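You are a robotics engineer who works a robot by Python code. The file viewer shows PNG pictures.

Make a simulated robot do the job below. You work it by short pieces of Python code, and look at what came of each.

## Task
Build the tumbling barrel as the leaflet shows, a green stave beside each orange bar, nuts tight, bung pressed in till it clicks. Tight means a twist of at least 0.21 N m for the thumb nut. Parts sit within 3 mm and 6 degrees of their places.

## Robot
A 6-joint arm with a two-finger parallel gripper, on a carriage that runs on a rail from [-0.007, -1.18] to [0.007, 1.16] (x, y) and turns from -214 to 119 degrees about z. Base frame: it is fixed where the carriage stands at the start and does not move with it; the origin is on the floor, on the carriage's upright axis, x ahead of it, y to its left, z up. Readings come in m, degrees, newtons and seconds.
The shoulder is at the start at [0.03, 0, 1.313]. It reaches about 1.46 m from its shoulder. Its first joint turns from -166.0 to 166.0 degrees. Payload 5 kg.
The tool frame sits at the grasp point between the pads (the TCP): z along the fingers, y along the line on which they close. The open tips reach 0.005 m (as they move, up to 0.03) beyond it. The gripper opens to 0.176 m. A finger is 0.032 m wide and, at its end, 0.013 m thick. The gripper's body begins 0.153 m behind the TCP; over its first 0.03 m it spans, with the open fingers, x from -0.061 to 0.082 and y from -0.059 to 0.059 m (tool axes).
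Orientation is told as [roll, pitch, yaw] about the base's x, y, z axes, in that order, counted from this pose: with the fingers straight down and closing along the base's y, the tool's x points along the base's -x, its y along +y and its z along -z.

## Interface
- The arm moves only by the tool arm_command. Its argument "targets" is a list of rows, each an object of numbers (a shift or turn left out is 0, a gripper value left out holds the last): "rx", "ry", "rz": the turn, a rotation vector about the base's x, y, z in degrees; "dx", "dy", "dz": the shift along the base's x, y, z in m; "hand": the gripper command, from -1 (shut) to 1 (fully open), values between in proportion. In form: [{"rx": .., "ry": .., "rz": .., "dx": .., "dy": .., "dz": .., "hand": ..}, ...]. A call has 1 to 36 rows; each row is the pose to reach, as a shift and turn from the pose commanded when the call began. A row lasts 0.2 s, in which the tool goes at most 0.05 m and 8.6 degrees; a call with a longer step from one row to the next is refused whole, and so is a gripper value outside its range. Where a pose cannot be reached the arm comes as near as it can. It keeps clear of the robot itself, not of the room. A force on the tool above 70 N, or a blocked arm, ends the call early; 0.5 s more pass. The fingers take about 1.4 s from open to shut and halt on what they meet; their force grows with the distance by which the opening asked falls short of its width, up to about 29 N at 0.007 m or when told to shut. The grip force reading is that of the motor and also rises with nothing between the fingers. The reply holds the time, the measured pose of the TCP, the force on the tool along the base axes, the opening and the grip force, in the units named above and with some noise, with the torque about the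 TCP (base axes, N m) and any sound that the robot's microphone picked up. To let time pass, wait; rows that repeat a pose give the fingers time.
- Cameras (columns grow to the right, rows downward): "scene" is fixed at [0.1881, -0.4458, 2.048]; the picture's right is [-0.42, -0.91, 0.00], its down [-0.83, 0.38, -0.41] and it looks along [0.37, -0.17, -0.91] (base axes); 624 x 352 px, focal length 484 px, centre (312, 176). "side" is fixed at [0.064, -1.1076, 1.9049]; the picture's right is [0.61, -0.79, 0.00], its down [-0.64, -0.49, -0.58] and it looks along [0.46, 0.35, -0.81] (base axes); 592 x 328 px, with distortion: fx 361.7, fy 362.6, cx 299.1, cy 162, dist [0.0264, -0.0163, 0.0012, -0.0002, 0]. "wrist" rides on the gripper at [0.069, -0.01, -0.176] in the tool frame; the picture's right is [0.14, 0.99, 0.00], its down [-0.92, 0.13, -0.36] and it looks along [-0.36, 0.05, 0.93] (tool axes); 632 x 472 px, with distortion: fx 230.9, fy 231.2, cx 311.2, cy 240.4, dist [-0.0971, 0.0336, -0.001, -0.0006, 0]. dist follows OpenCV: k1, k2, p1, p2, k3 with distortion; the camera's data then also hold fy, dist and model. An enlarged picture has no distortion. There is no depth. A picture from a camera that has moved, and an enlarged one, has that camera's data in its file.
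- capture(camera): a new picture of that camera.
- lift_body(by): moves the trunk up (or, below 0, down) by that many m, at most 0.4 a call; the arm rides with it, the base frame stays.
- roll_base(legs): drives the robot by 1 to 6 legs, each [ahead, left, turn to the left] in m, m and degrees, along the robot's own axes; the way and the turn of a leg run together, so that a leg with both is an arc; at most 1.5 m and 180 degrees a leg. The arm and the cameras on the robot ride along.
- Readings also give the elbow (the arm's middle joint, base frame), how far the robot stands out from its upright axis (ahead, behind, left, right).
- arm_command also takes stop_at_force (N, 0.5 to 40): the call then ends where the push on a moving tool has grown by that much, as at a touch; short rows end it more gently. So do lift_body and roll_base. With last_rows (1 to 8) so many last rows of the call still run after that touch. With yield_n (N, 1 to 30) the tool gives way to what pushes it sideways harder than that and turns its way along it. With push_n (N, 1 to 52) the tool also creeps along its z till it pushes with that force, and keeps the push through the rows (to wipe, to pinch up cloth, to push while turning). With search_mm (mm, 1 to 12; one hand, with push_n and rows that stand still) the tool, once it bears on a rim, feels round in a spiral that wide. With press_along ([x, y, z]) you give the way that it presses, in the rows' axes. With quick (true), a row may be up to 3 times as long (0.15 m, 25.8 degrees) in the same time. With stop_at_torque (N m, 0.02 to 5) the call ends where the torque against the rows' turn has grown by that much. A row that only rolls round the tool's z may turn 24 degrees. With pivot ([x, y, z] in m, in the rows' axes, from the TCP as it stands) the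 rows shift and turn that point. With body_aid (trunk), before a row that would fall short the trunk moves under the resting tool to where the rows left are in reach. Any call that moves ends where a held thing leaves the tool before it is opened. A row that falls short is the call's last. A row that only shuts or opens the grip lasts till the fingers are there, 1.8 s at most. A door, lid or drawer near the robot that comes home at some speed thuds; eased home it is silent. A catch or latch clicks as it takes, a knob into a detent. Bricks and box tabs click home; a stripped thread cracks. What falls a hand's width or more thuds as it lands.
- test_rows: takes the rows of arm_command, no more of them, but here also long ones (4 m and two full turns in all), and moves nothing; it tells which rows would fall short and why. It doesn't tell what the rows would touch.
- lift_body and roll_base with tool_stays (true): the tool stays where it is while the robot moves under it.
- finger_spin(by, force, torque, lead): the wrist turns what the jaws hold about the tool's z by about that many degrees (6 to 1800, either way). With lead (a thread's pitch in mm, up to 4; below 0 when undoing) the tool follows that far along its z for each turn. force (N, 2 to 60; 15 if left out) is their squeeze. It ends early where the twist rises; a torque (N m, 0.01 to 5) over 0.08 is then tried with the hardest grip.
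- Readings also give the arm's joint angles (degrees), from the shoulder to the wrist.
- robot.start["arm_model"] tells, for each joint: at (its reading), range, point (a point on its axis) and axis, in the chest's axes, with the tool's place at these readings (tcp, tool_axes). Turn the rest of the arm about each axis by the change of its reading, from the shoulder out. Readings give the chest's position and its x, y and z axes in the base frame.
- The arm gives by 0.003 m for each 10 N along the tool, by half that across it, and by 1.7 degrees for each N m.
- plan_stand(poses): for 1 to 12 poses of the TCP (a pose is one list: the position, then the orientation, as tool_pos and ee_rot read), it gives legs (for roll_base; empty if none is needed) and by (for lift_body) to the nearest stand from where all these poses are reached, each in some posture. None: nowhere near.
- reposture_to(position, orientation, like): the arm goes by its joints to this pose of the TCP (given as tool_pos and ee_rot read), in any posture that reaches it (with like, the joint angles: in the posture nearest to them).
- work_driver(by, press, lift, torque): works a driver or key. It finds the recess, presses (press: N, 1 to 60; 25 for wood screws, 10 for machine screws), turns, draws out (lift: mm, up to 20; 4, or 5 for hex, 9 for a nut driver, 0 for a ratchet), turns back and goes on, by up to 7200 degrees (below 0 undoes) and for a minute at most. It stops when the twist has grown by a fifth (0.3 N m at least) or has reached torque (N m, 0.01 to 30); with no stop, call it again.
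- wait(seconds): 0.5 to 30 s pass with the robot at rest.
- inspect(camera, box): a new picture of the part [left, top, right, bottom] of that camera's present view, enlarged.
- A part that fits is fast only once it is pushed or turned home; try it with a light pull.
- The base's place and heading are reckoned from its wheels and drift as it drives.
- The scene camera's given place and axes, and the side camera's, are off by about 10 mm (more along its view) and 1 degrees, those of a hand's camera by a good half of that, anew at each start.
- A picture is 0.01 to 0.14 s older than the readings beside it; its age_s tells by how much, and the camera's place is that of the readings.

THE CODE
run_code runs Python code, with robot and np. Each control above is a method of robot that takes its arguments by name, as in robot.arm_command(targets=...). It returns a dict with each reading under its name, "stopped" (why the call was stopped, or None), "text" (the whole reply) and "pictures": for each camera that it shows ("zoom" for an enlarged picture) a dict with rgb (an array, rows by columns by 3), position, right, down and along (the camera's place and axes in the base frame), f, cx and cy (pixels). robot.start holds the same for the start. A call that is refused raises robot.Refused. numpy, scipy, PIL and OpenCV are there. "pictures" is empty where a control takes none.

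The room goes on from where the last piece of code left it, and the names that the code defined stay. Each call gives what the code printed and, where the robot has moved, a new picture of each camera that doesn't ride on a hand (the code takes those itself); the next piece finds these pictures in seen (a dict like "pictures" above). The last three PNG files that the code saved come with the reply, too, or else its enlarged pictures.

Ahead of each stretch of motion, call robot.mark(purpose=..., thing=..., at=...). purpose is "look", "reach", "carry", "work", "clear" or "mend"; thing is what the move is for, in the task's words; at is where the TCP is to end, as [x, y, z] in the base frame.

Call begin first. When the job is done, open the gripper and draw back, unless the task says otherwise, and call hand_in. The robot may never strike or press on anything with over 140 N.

Request:
begin()

```text
The code runs in /workdir/runs/start0.
t: 0.0
tool_pos: [-0.0136, -0.6531, 1.1053]
ee_rot: [0.0, 0.0, 0.1]
force: [-1.0, 0.4, 0.1]
wrist_torque: [0.03, 0.01, 0.0]
opening: 0.176
finger_force: 0.0
joint angles: [93.7, 33.3, 0.0, 118.7, 0.0, 28.0, -93.7]
elbow: [0.0048, -0.3922, 1.8304]
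trunk travel left (down, up): [-0.28, 0.07]
robot x, y, heading: [0.0001, 0.0022, -0.1]
stands out: [0.247, 0.247, 1.391, 1.411]
chest position: [0.0002, -0.0, 1.3134]
chest axes: [[1.0, 0.0, 0.0], [0.0, 1.0, 0.0], [0.0, 0.0, 1.0]]
at 0 s; pictures: scene, side
```

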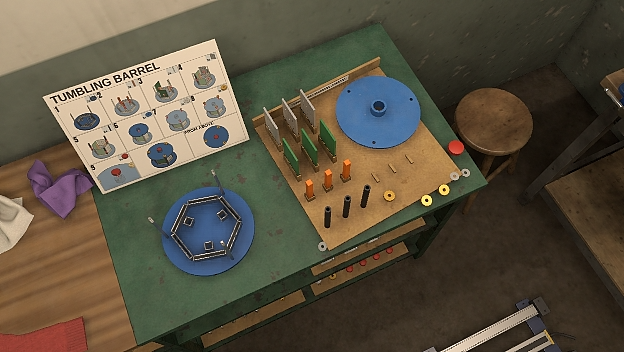

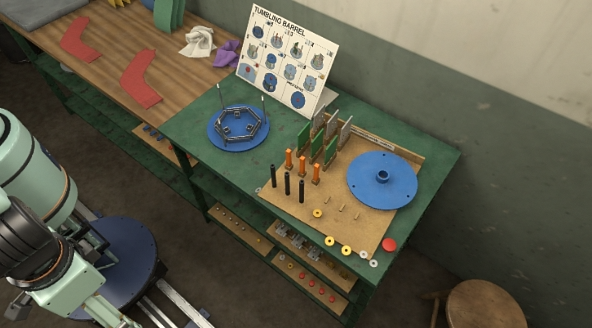

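```python
from PIL import Image
import json
def save(p,name,scale=1):
    im=Image.fromarray(np.asarray(p['rgb']).astype(np.uint8))
    if scale!=1: im=im.resize((int(im.width*scale),int(im.height*scale)),Image.LANCZOS)
    im.save(name)
r=robot.inspect(camera='scene',box=[35,30,255,200])
print(r['text'])
p=r['pictures']['zoom']; print({k:(v if k!='rgb' else v.shape) for k,v in p.items()})
save(p,'a.png')
print({k:v for k,v in robot.start.items() if k not in('pictures',)})
for c,p in robot.start['pictures'].items(): print(c,{k:(v if k!='rgb' else v.shape) for k,v in p.items()})
```

```text
2.07 times; it has an f, cx and cy of its own
{'position': array([ 0.1881, -0.4458,  2.048 ]), 'right': array([-0.4215, -0.9068,  0.    ]), 'down': array([-0.8268,  0.3843, -0.4106]), 'along': array([ 0.3724, -0.1731, -0.9118]), 'f': 1001.2, 'cx': 646.0, 'cy': 302.3, 'age_s': 0.049, 'rgb': (352, 624, 3)}
{'stopped': None, 'text': 't: 0.0\ntool_pos: [-0.0136, -0.6531, 1.1053]\nee_rot: [0.0, 0.0, 0.1]\nforce: [-1.0, 0.4, 0.1]\nwrist_torque: [0.03, 0.01, 0.0]\nopening: 0.176\nfinger_force: 0.0\njoint angles: [93.7, 33.3, 0.0, 118.7, 0.0, 28.0, -93.7]\nelbow: [0.0048, -0.3922, 1.8304]\ntrunk travel left (down, up): [-0.28, 0.07]\nrobot x, y, heading: [0.0001, 0.0022, -0.1]\nstands out: [0.247, 0.247, 1.391, 1.411]\nchest position: [0.0002, -0.0, 1.3134]\nchest axes: [[1.0, 0.0, 0.0], [0.0, 1.0, 0.0], [0.0, 0.0, 1.0]]', 't': 0.0, 'tool_pos': [-0.0136, -0.6531, 1.1053], 'ee_rot': [0.0, 0.0, 0.1], 'force': [-1.0, 0.4, 0.1], 'wrist_torque': [0.03, 0.01, 0.0], 'opening': 0.176, 'finger_force': 0.0, 'joint angles': [93.7, 33.3, 0.0, 118.7, 0.0, 28.0, -93.7], 'elbow': [0.0048, -0.3922, 1.8304], 'trunk travel left (down, up)': [-0.28, 0.07], 'robot x, y, heading': [0.0001, 0.0022, -0.1], 'stands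 out': [0.247, 0.247, 1.391, 1.411], 'chest position': [0.0002, -0.0, 1.3134], 'chest axes': [[1.0, 0.0, 0.0], [0.0, 1.0, 0.0], [0.0, 0.0, 1.0]], 'arm_model': {'at': [93.72, 33.26, 0.0, 118.7, 0.0, 28.04, -93.71], 'range': [[-164.0, 164.0], [-84.0, 118.0], [0.0, 0.0], [2.0, 147.0], [-164.0, 164.0], [-115.0, 115.0], [-172.0, 172.0]], 'point': [[0.03, 0.0, -0.178], [0.03, 0.0, 0.0], [0.0231, -0.1067, 0.163], [0.0045, -0.3931, 0.5185], [-0.0027, -0.5033, 0.4068], [-0.0125, -0.6534, 0.1245], [-0.0125, -0.6534, 0.0545]], 'axis': [[0.0, 0.0, -1.0], [0.9979, -0.0648, 0.0], [0.0, 0.0, 0.0], [0.9979, -0.0648, 0.0], [-0.0305, -0.4692, -0.8826], [0.9979, -0.0648, 0.0], [0.0, 0.0, -1.0]], 'slides': [False, False, False, False, False, False, False], 'tcp': [-0.0125, -0.6534, -0.2085], 'tool_axes': [[-1.0, 0.0, 0.0], [0.0, 1.0, 0.0], [0.0, 0.0, -1.0]]}}
scene {'position': array([ 0.1881, -0.4458,  2.048 ]), 'right': array([-0.4215, -0.9068,  0.    ]), 'down': array([-0.8268,  0.3843, -0.4106]), 'along': array([ 0.3724, -0.1731, -0.9118]), 'f': 483.6, 'cx': 312.0, 'cy': 176.0, 'age_s': 0.049, 'rgb': (352, 624, 3)}
wrist {'position': array([-0.0822, -0.6634,  1.2805]), 'right': array([-1.369e-01,  9.906e-01, -9.000e-04]), 'down': array([0.9231, 0.1279, 0.3627]), 'along': array([ 0.3594,  0.0487, -0.9319]), 'f': 230.9, 'cx': 311.2, 'cy': 240.4, 'fy': 231.2, 'dist': array([-0.0971,  0.0336, -0.001 , -0.0006,  0.    ]), 'model': 'radial', 'age_s': 0.041, 'rgb': (472, 632, 3)}
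side {'position': array([ 0.064 , -1.1076,  1.9049]), 'right': array([ 0.6077, -0.7942,  0.    ]), 'down': array([-0.6446, -0.4932, -0.5841]), 'along': array([ 0.4639,  0.3549, -0.8117]), 'f': 361.7, 'cx': 299.1, 'cy': 162.0, 'fy': 362.6, 'dist': array([ 0.0264, -0.0163,  0.0012, -0.0002,  0.    ]), 'model': 'radial', 'age_s': 0.029, 'rgb': (328, 592, 3)}
at 0 s; pictures: a.png
```

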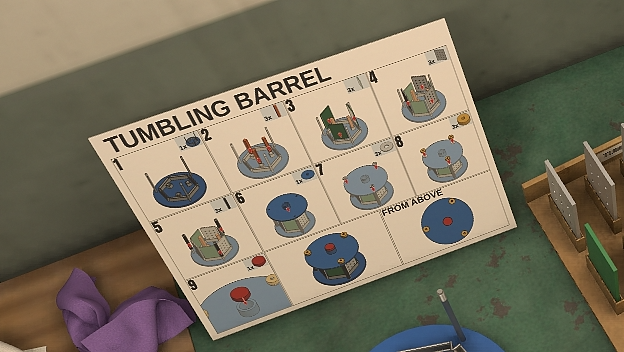

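```python
def zoom(cam,box,name=None,scale=1):
    r=robot.inspect(camera=cam,box=[int(round(b)) for b in box]); p=r['pictures']['zoom']
    if name: save(p,name,scale)
    return p
zoom('scene',[60,75,155,135],'a.png',2)
zoom('scene',[135,45,230,110],'b.png',2)
zoom('scene',[70,115,165,175],'c.png',2)
```

```text
at 0 s; pictures: a.png, b.png, c.png
```

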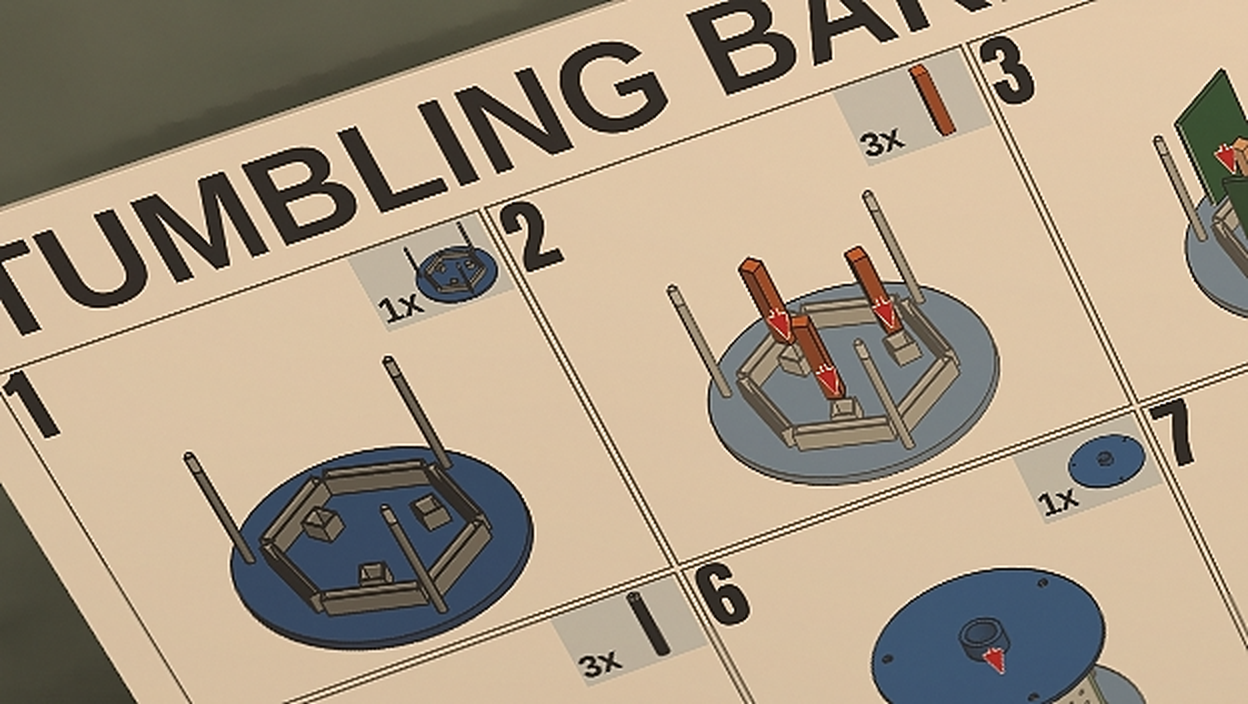

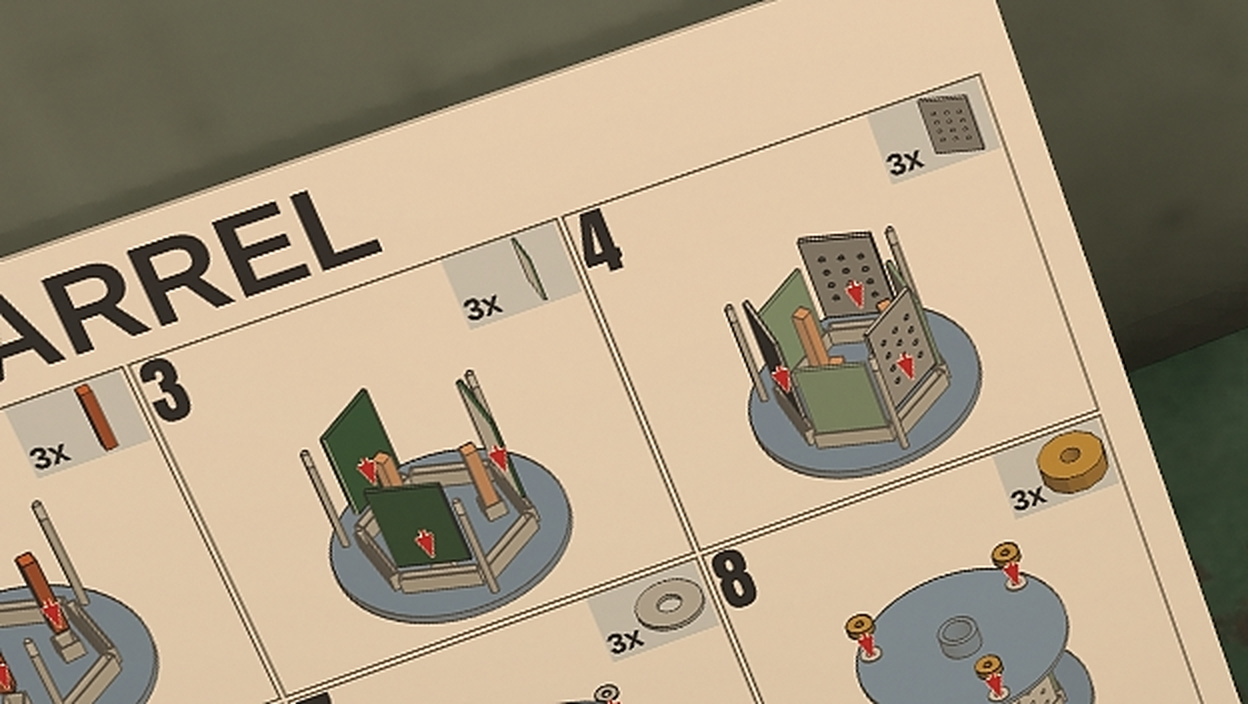

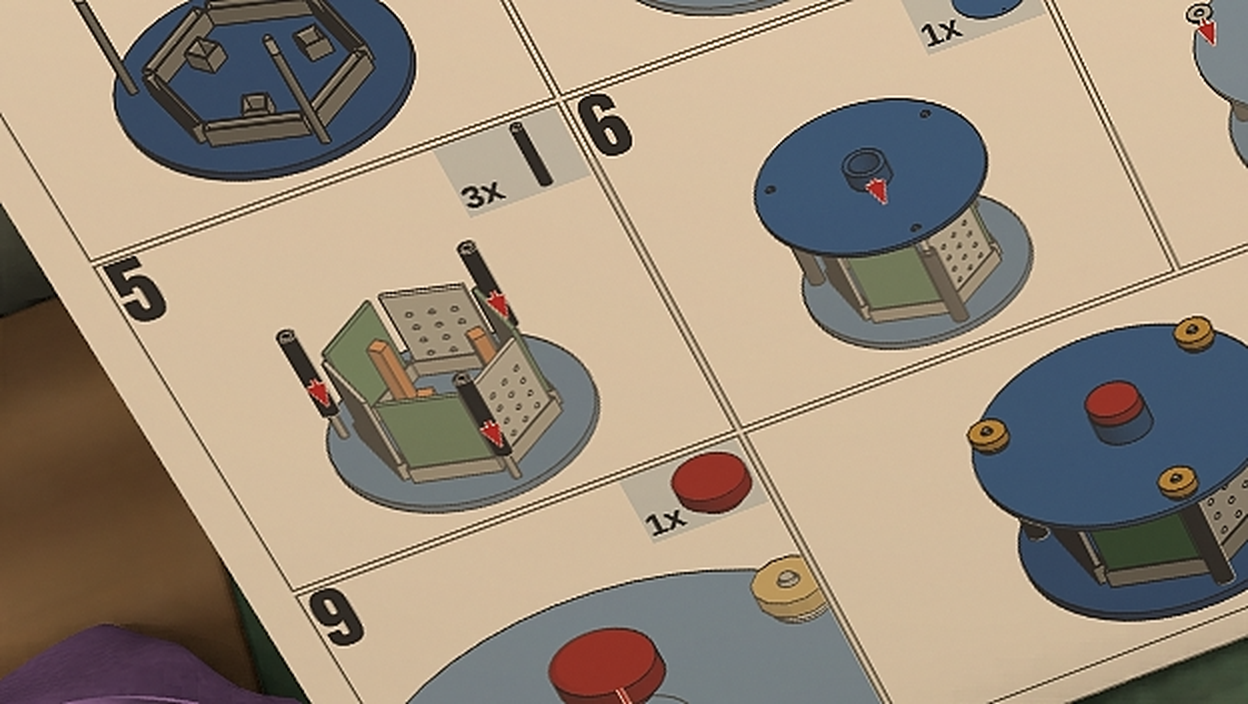

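```python
zoom('scene',[145,90,250,160],'a.png',2)
zoom('scene',[85,140,185,197],'b.png',2)
zoom('scene',[140,165,270,280],'c.png',2)
```

```text
at 0 s; pictures: a.png, b.png, c.png
```

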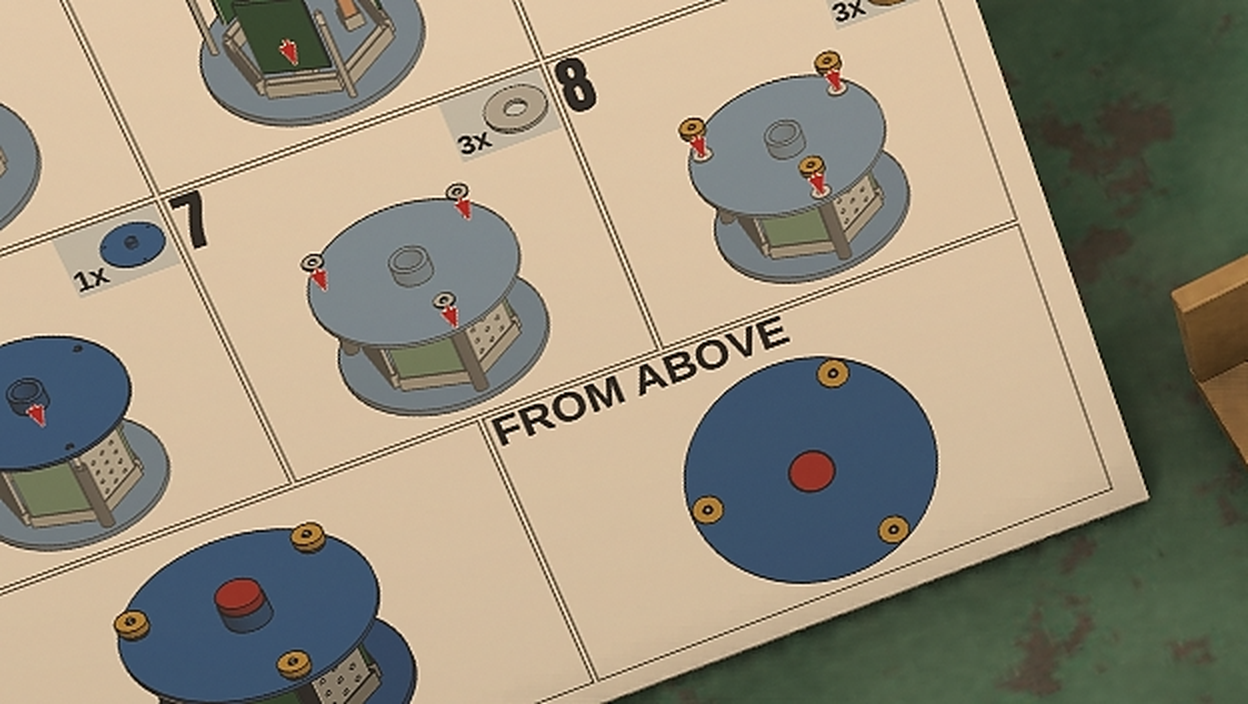

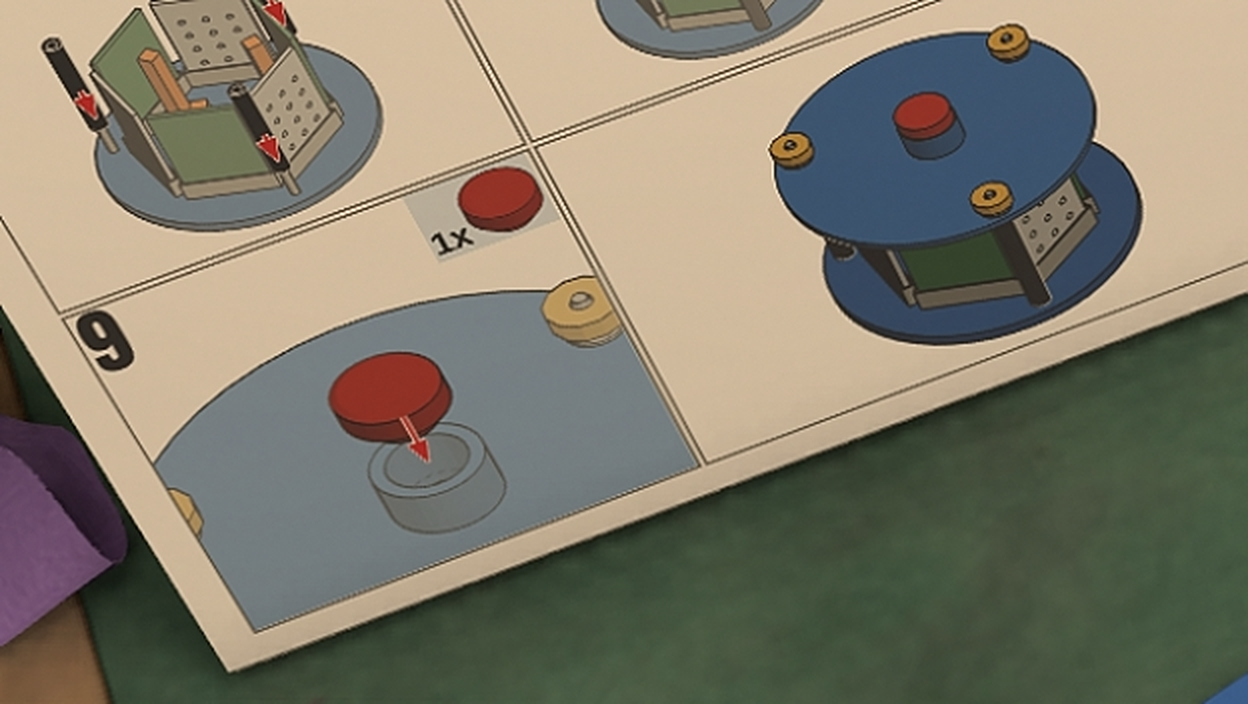

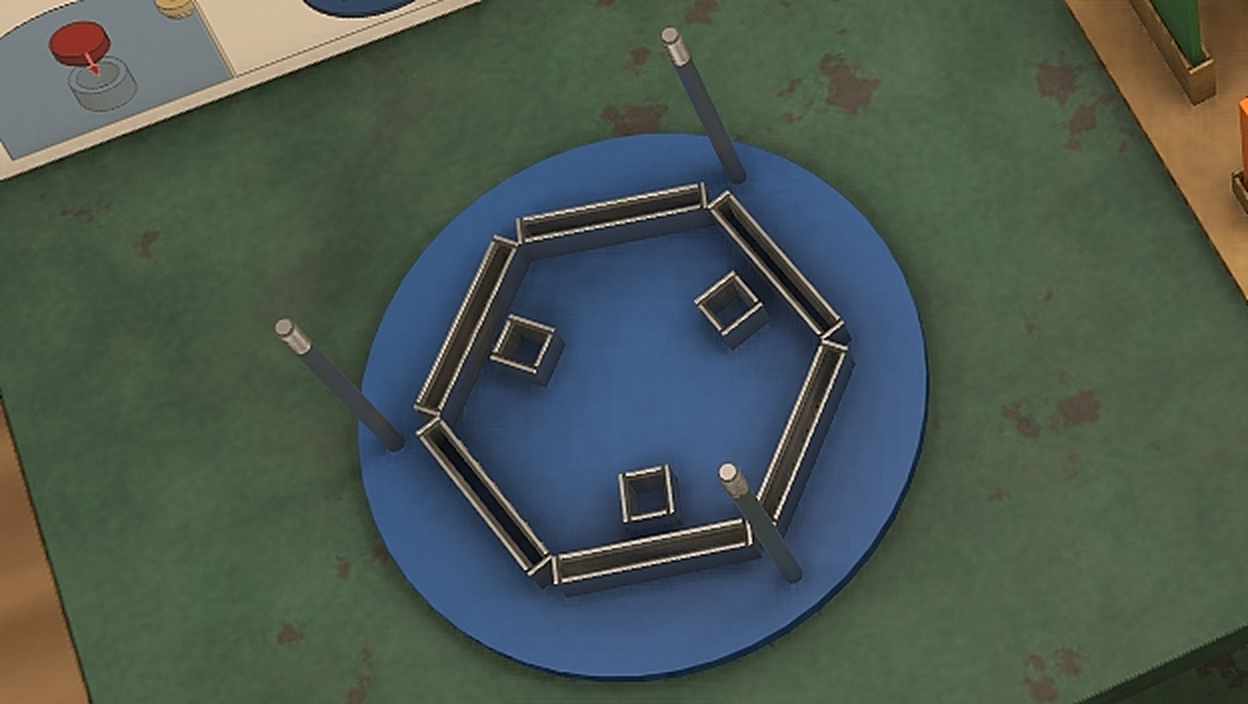

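```python
zoom('scene',[250,80,380,180],'a.png',2)
zoom('scene',[290,150,420,255],'b.png',2)
zoom('scene',[370,130,490,215],'c.png',2)
```

```text
at 0 s; pictures: a.png, b.png, c.png
```

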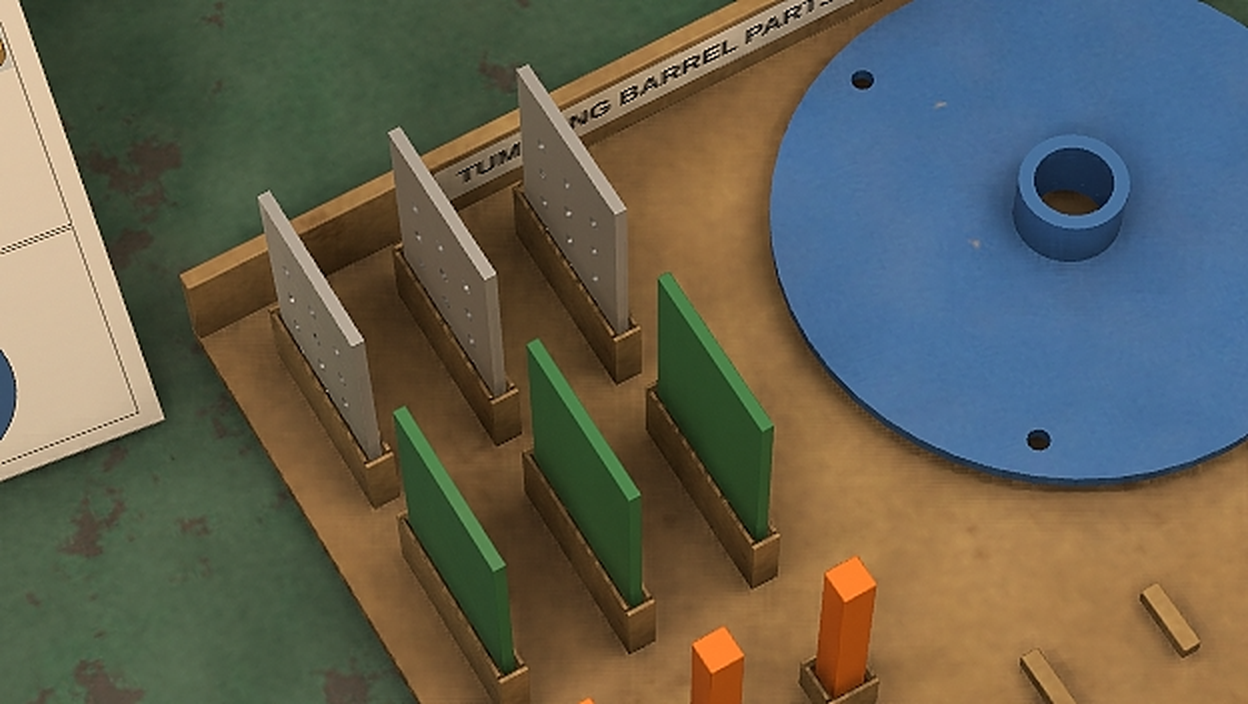

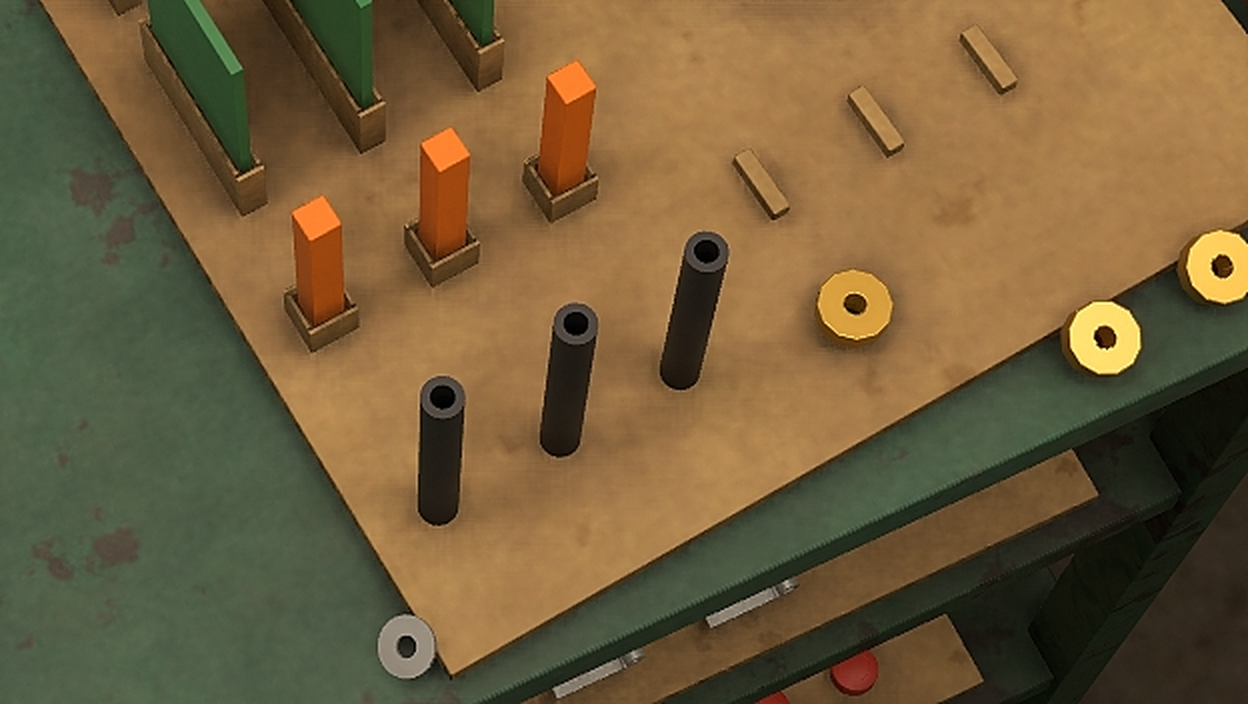

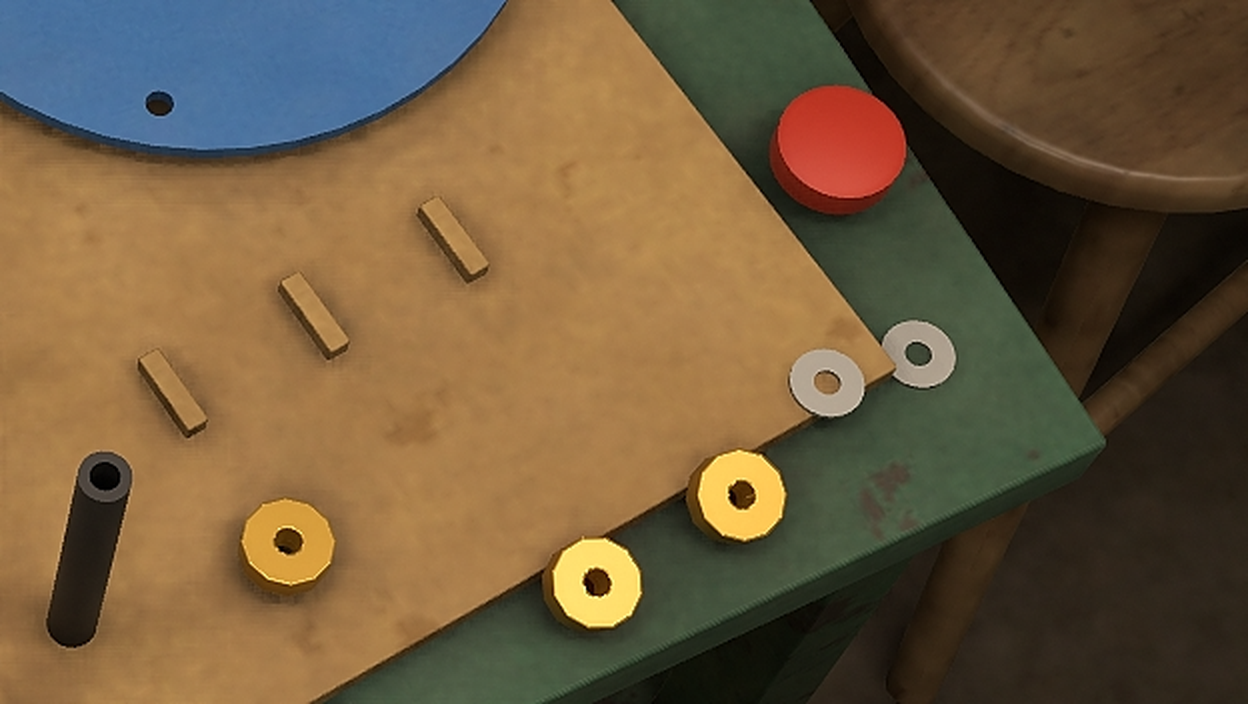

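```python
zoom('side',[190,78,290,158],'a.png',2)
zoom('side',[250,100,370,215],'b.png',2)
zoom('side',[300,145,430,275],'c.png',2)
```

```text
at 0 s; pictures: a.png, b.png, c.png
```

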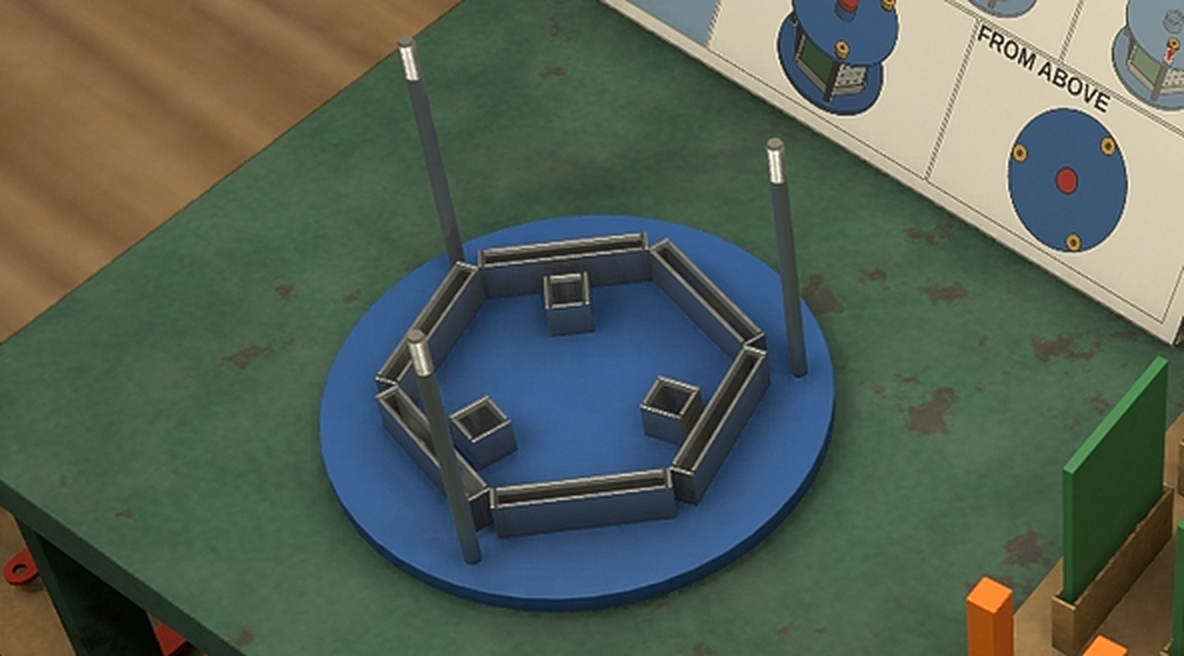

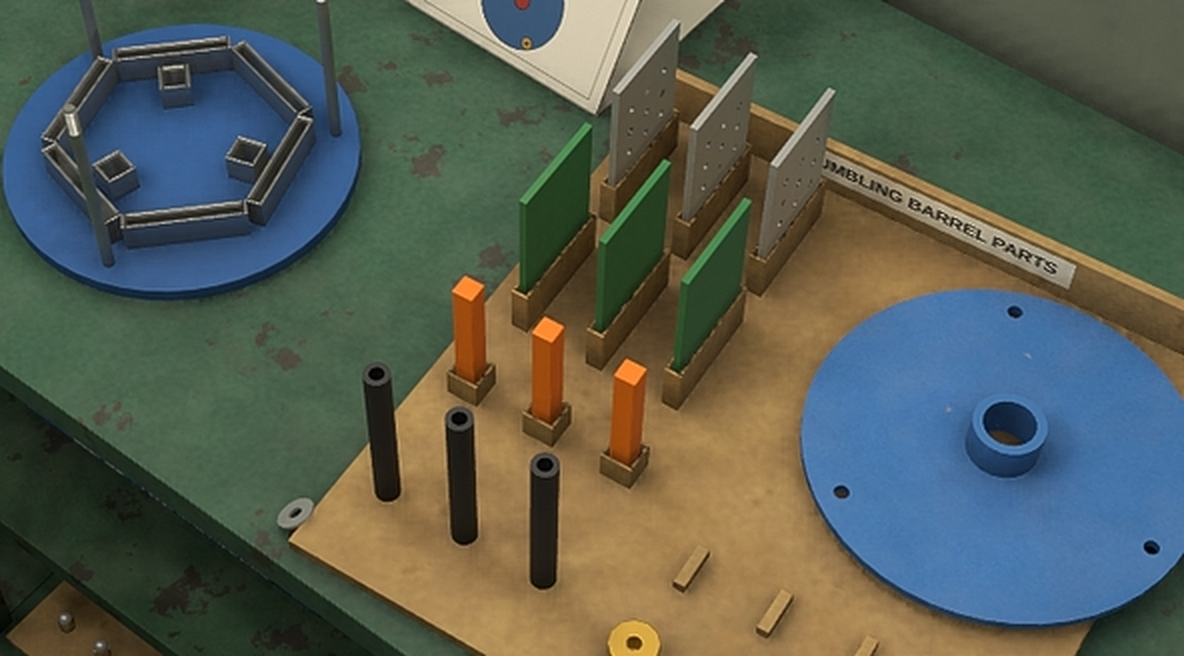

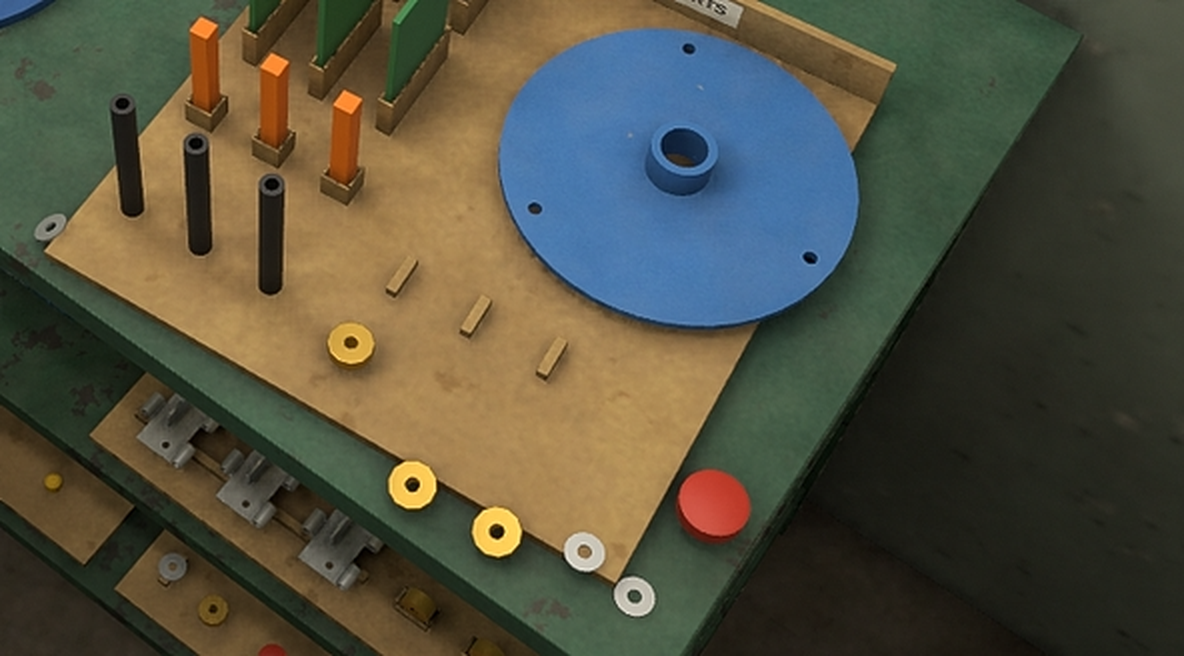

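```python
import cv2
def tile(ims,name,ncol=2):
    h=max(i.shape[0] for i in ims); w=max(i.shape[1] for i in ims)
    n=len(ims); nr=(n+ncol-1)//ncol
    out=np.zeros((h*nr,w*ncol,3),np.uint8)
    for k,i in enumerate(ims):
        out[(k//ncol)*h:(k//ncol)*h+i.shape[0],(k%ncol)*w:(k%ncol)*w+i.shape[1]]=i
    Image.fromarray(out).save(name)
ims=[zoom('scene',[415,160,475,210])['rgb'],zoom('side',[320,232,385,272])['rgb'],zoom('scene',[305,232,345,256])['rgb'],zoom('side',[245,178,285,202])['rgb']]
tile(ims,'a.png')
ims=[zoom('scene',[430,132,480,162])['rgb'],zoom('side',[365,230,415,260])['rgb'],zoom('scene',[370,183,410,207])['rgb'],zoom('side',[297,200,337,224])['rgb']]
tile(ims,'b.png')
w=robot.capture(camera='wrist'); save(w['pictures']['wrist'],'c.png',1.5)
```

```text
at 0 s; pictures: a.png, b.png, c.png
```

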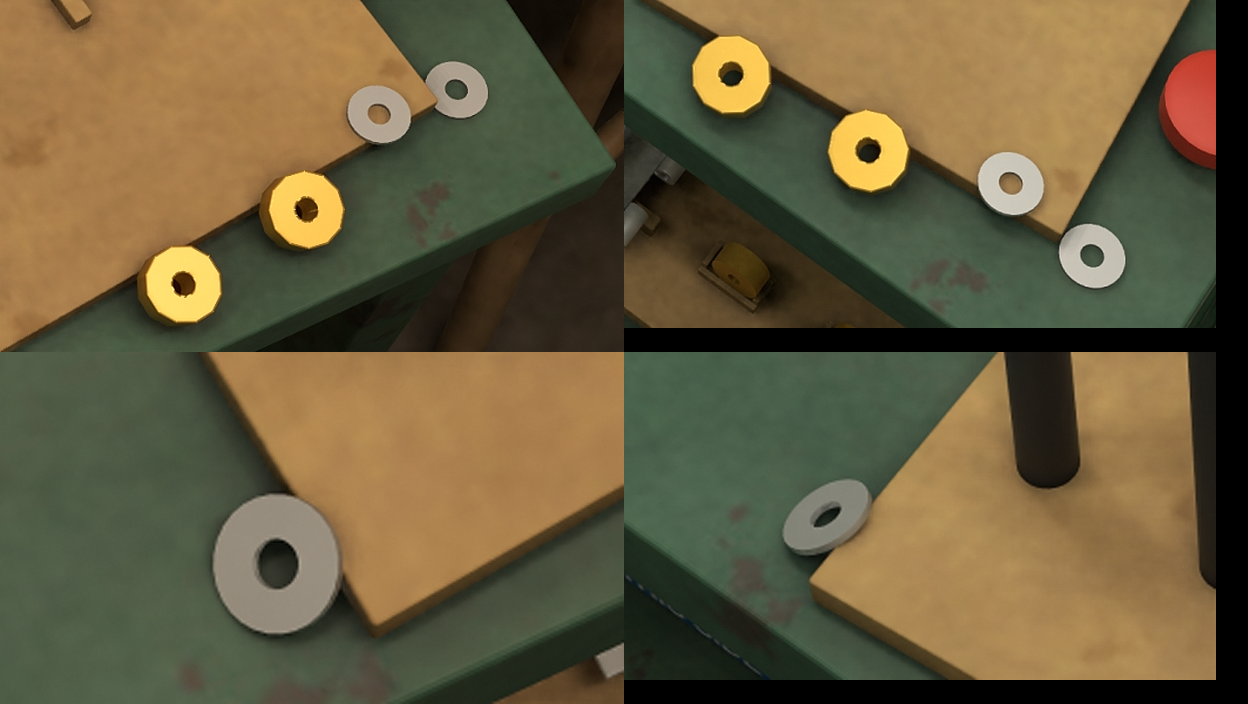

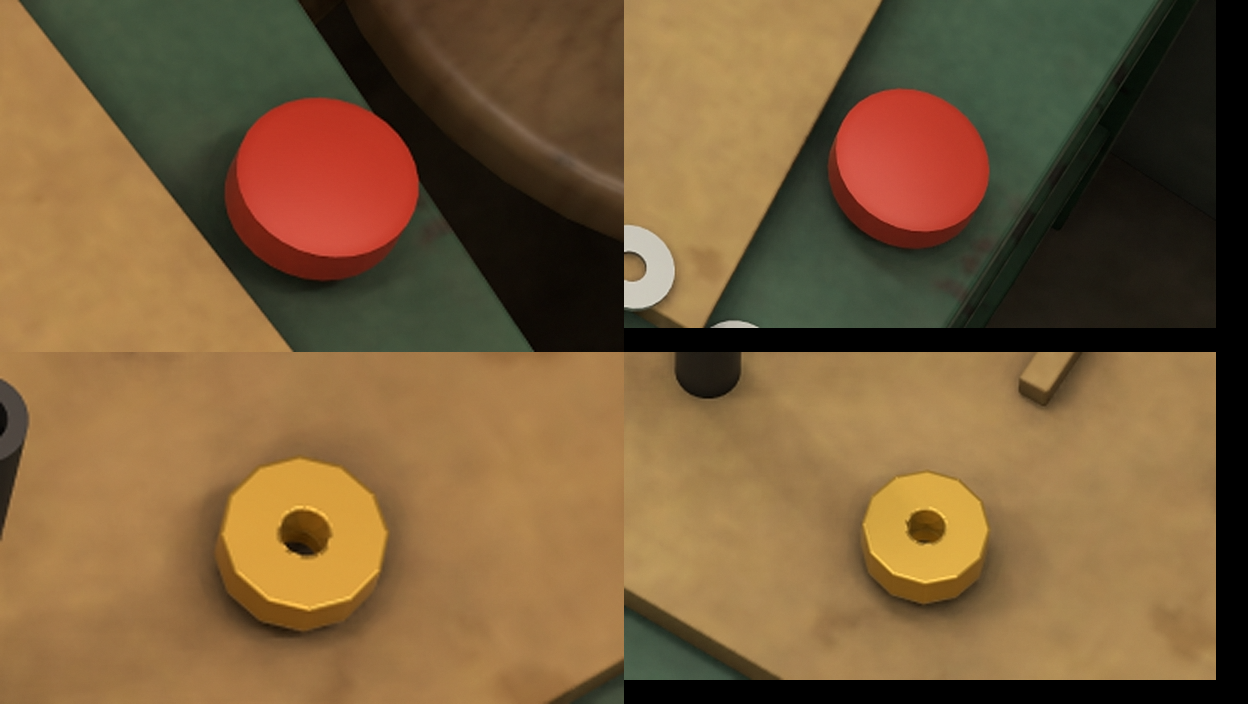

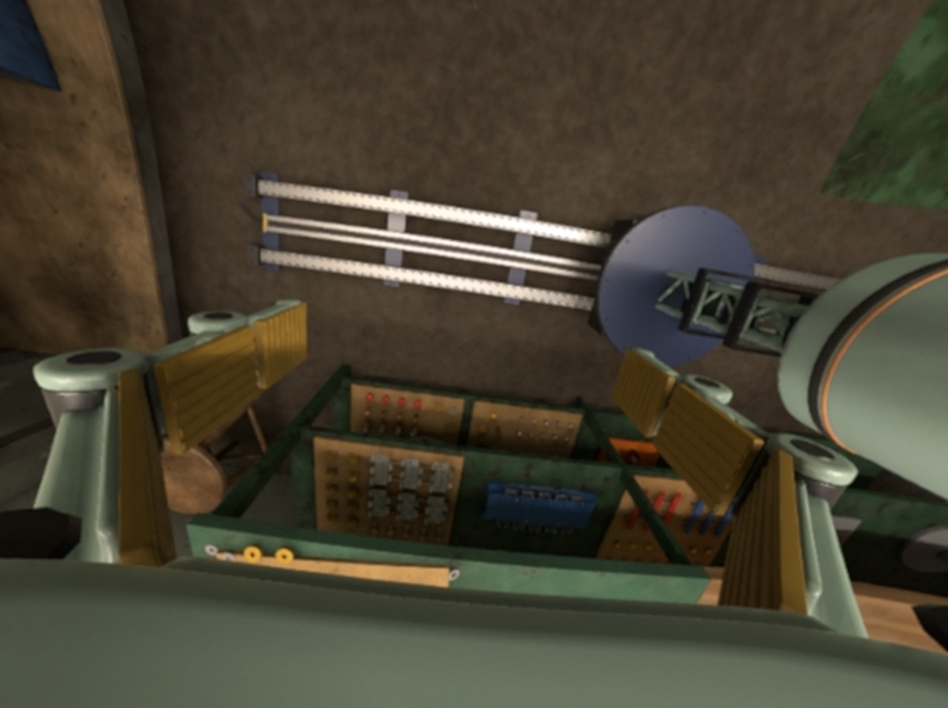

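```python
def mosaic(cam,box,S=6.0):
    p0=robot.start['pictures'][cam]
    H0,W0=p0['rgb'].shape[:2]
    bw,bh=int(W0/6),int(H0/6)
    F=p0['f']*S
    x0,y0,x1,y1=box
    cx=(p0['cx']-x0)*S; cy=(p0['cy']-y0)*S
    W=int((x1-x0)*S); H=int((y1-y0)*S)
    acc=np.zeros((H,W,3),np.float32); wt=np.zeros((H,W),np.float32)
    xs=np.linspace(x0-3,x1-bw+3,max(1,int(np.ceil((x1-x0+6-bw)/(bw-8)))+1))
    ys=np.linspace(y0-3,y1-bh+3,max(1,int(np.ceil((y1-y0+6-bh)/(bh-8)))+1))
    for y in ys:
        for x in xs:
            x=int(np.clip(x,0,W0-bw)); y=int(np.clip(y,0,H0-bh))
            p=zoom(cam,[x,y,x+bw,y+bh])
            s=F/p['f']
            # pixel-centre convention: cx in continuous coords (pixel i centre = i+0.5)
            M=np.array([[s,0,cx-s*p['cx']+0.5*s-0.5],[0,s,cy-s*p['cy']+0.5*s-0.5]])
            im=p['rgb'].astype(np.float32); h,w=im.shape[:2]
            wx=np.minimum(np.arange(w),np.arange(w)[::-1]).clip(0,30); wy=np.minimum(np.arange(h),np.arange(h)[::-1]).clip(0,30)
            ww=(wy[:,None]*wx[None,:]).astype(np.float32)
            a=cv2.warpAffine(im,M,(W,H),flags=cv2.INTER_CUBIC); b=cv2.warpAffine(ww,M,(W,H))
            acc+=a*b[...,None]; wt+=b
    rgb=(acc/np.maximum(wt,1e-6)[...,None]).clip(0,255).astype(np.uint8)
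    return dict(rgb=rgb,position=p['position'],right=p['right'],down=p['down'],along=p['along'],f=F,cx=cx,cy=cy)
MS=mosaic('scene',[130,60,500,290]); MD=mosaic('side',[180,70,440,290])
print(MS['rgb'].shape,MD['rgb'].shape)
p=zoom('side',[200,100,298,154]); print({k:(v if k!='rgb' else v.shape) for k,v in p.items()})
p=zoom('scene',[200,100,304,158]); print({k:(v if k!='rgb' else v.shape) for k,v in p.items()})
save(MS,'a.png'); save(MD,'b.png')
```

```text
(1380, 2220, 3) (1320, 1560, 3)
{'position': array([ 0.064 , -1.1076,  1.9049]), 'right': array([ 0.6077, -0.7942,  0.    ]), 'down': array([-0.6446, -0.4932, -0.5841]), 'along': array([ 0.4639,  0.3549, -0.8117]), 'f': 2189.2, 'cx': 598.3, 'cy': 375.3, 'age_s': 0.029, 'rgb': (328, 592, 3)}
{'position': array([ 0.1881, -0.4458,  2.048 ]), 'right': array([-0.4215, -0.9068,  0.    ]), 'down': array([-0.8268,  0.3843, -0.4106]), 'along': array([ 0.3724, -0.1731, -0.9118]), 'f': 2901.3, 'cx': 672.0, 'cy': 458.0, 'age_s': 0.049, 'rgb': (352, 624, 3)}
at 0 s; pictures: b.png
```

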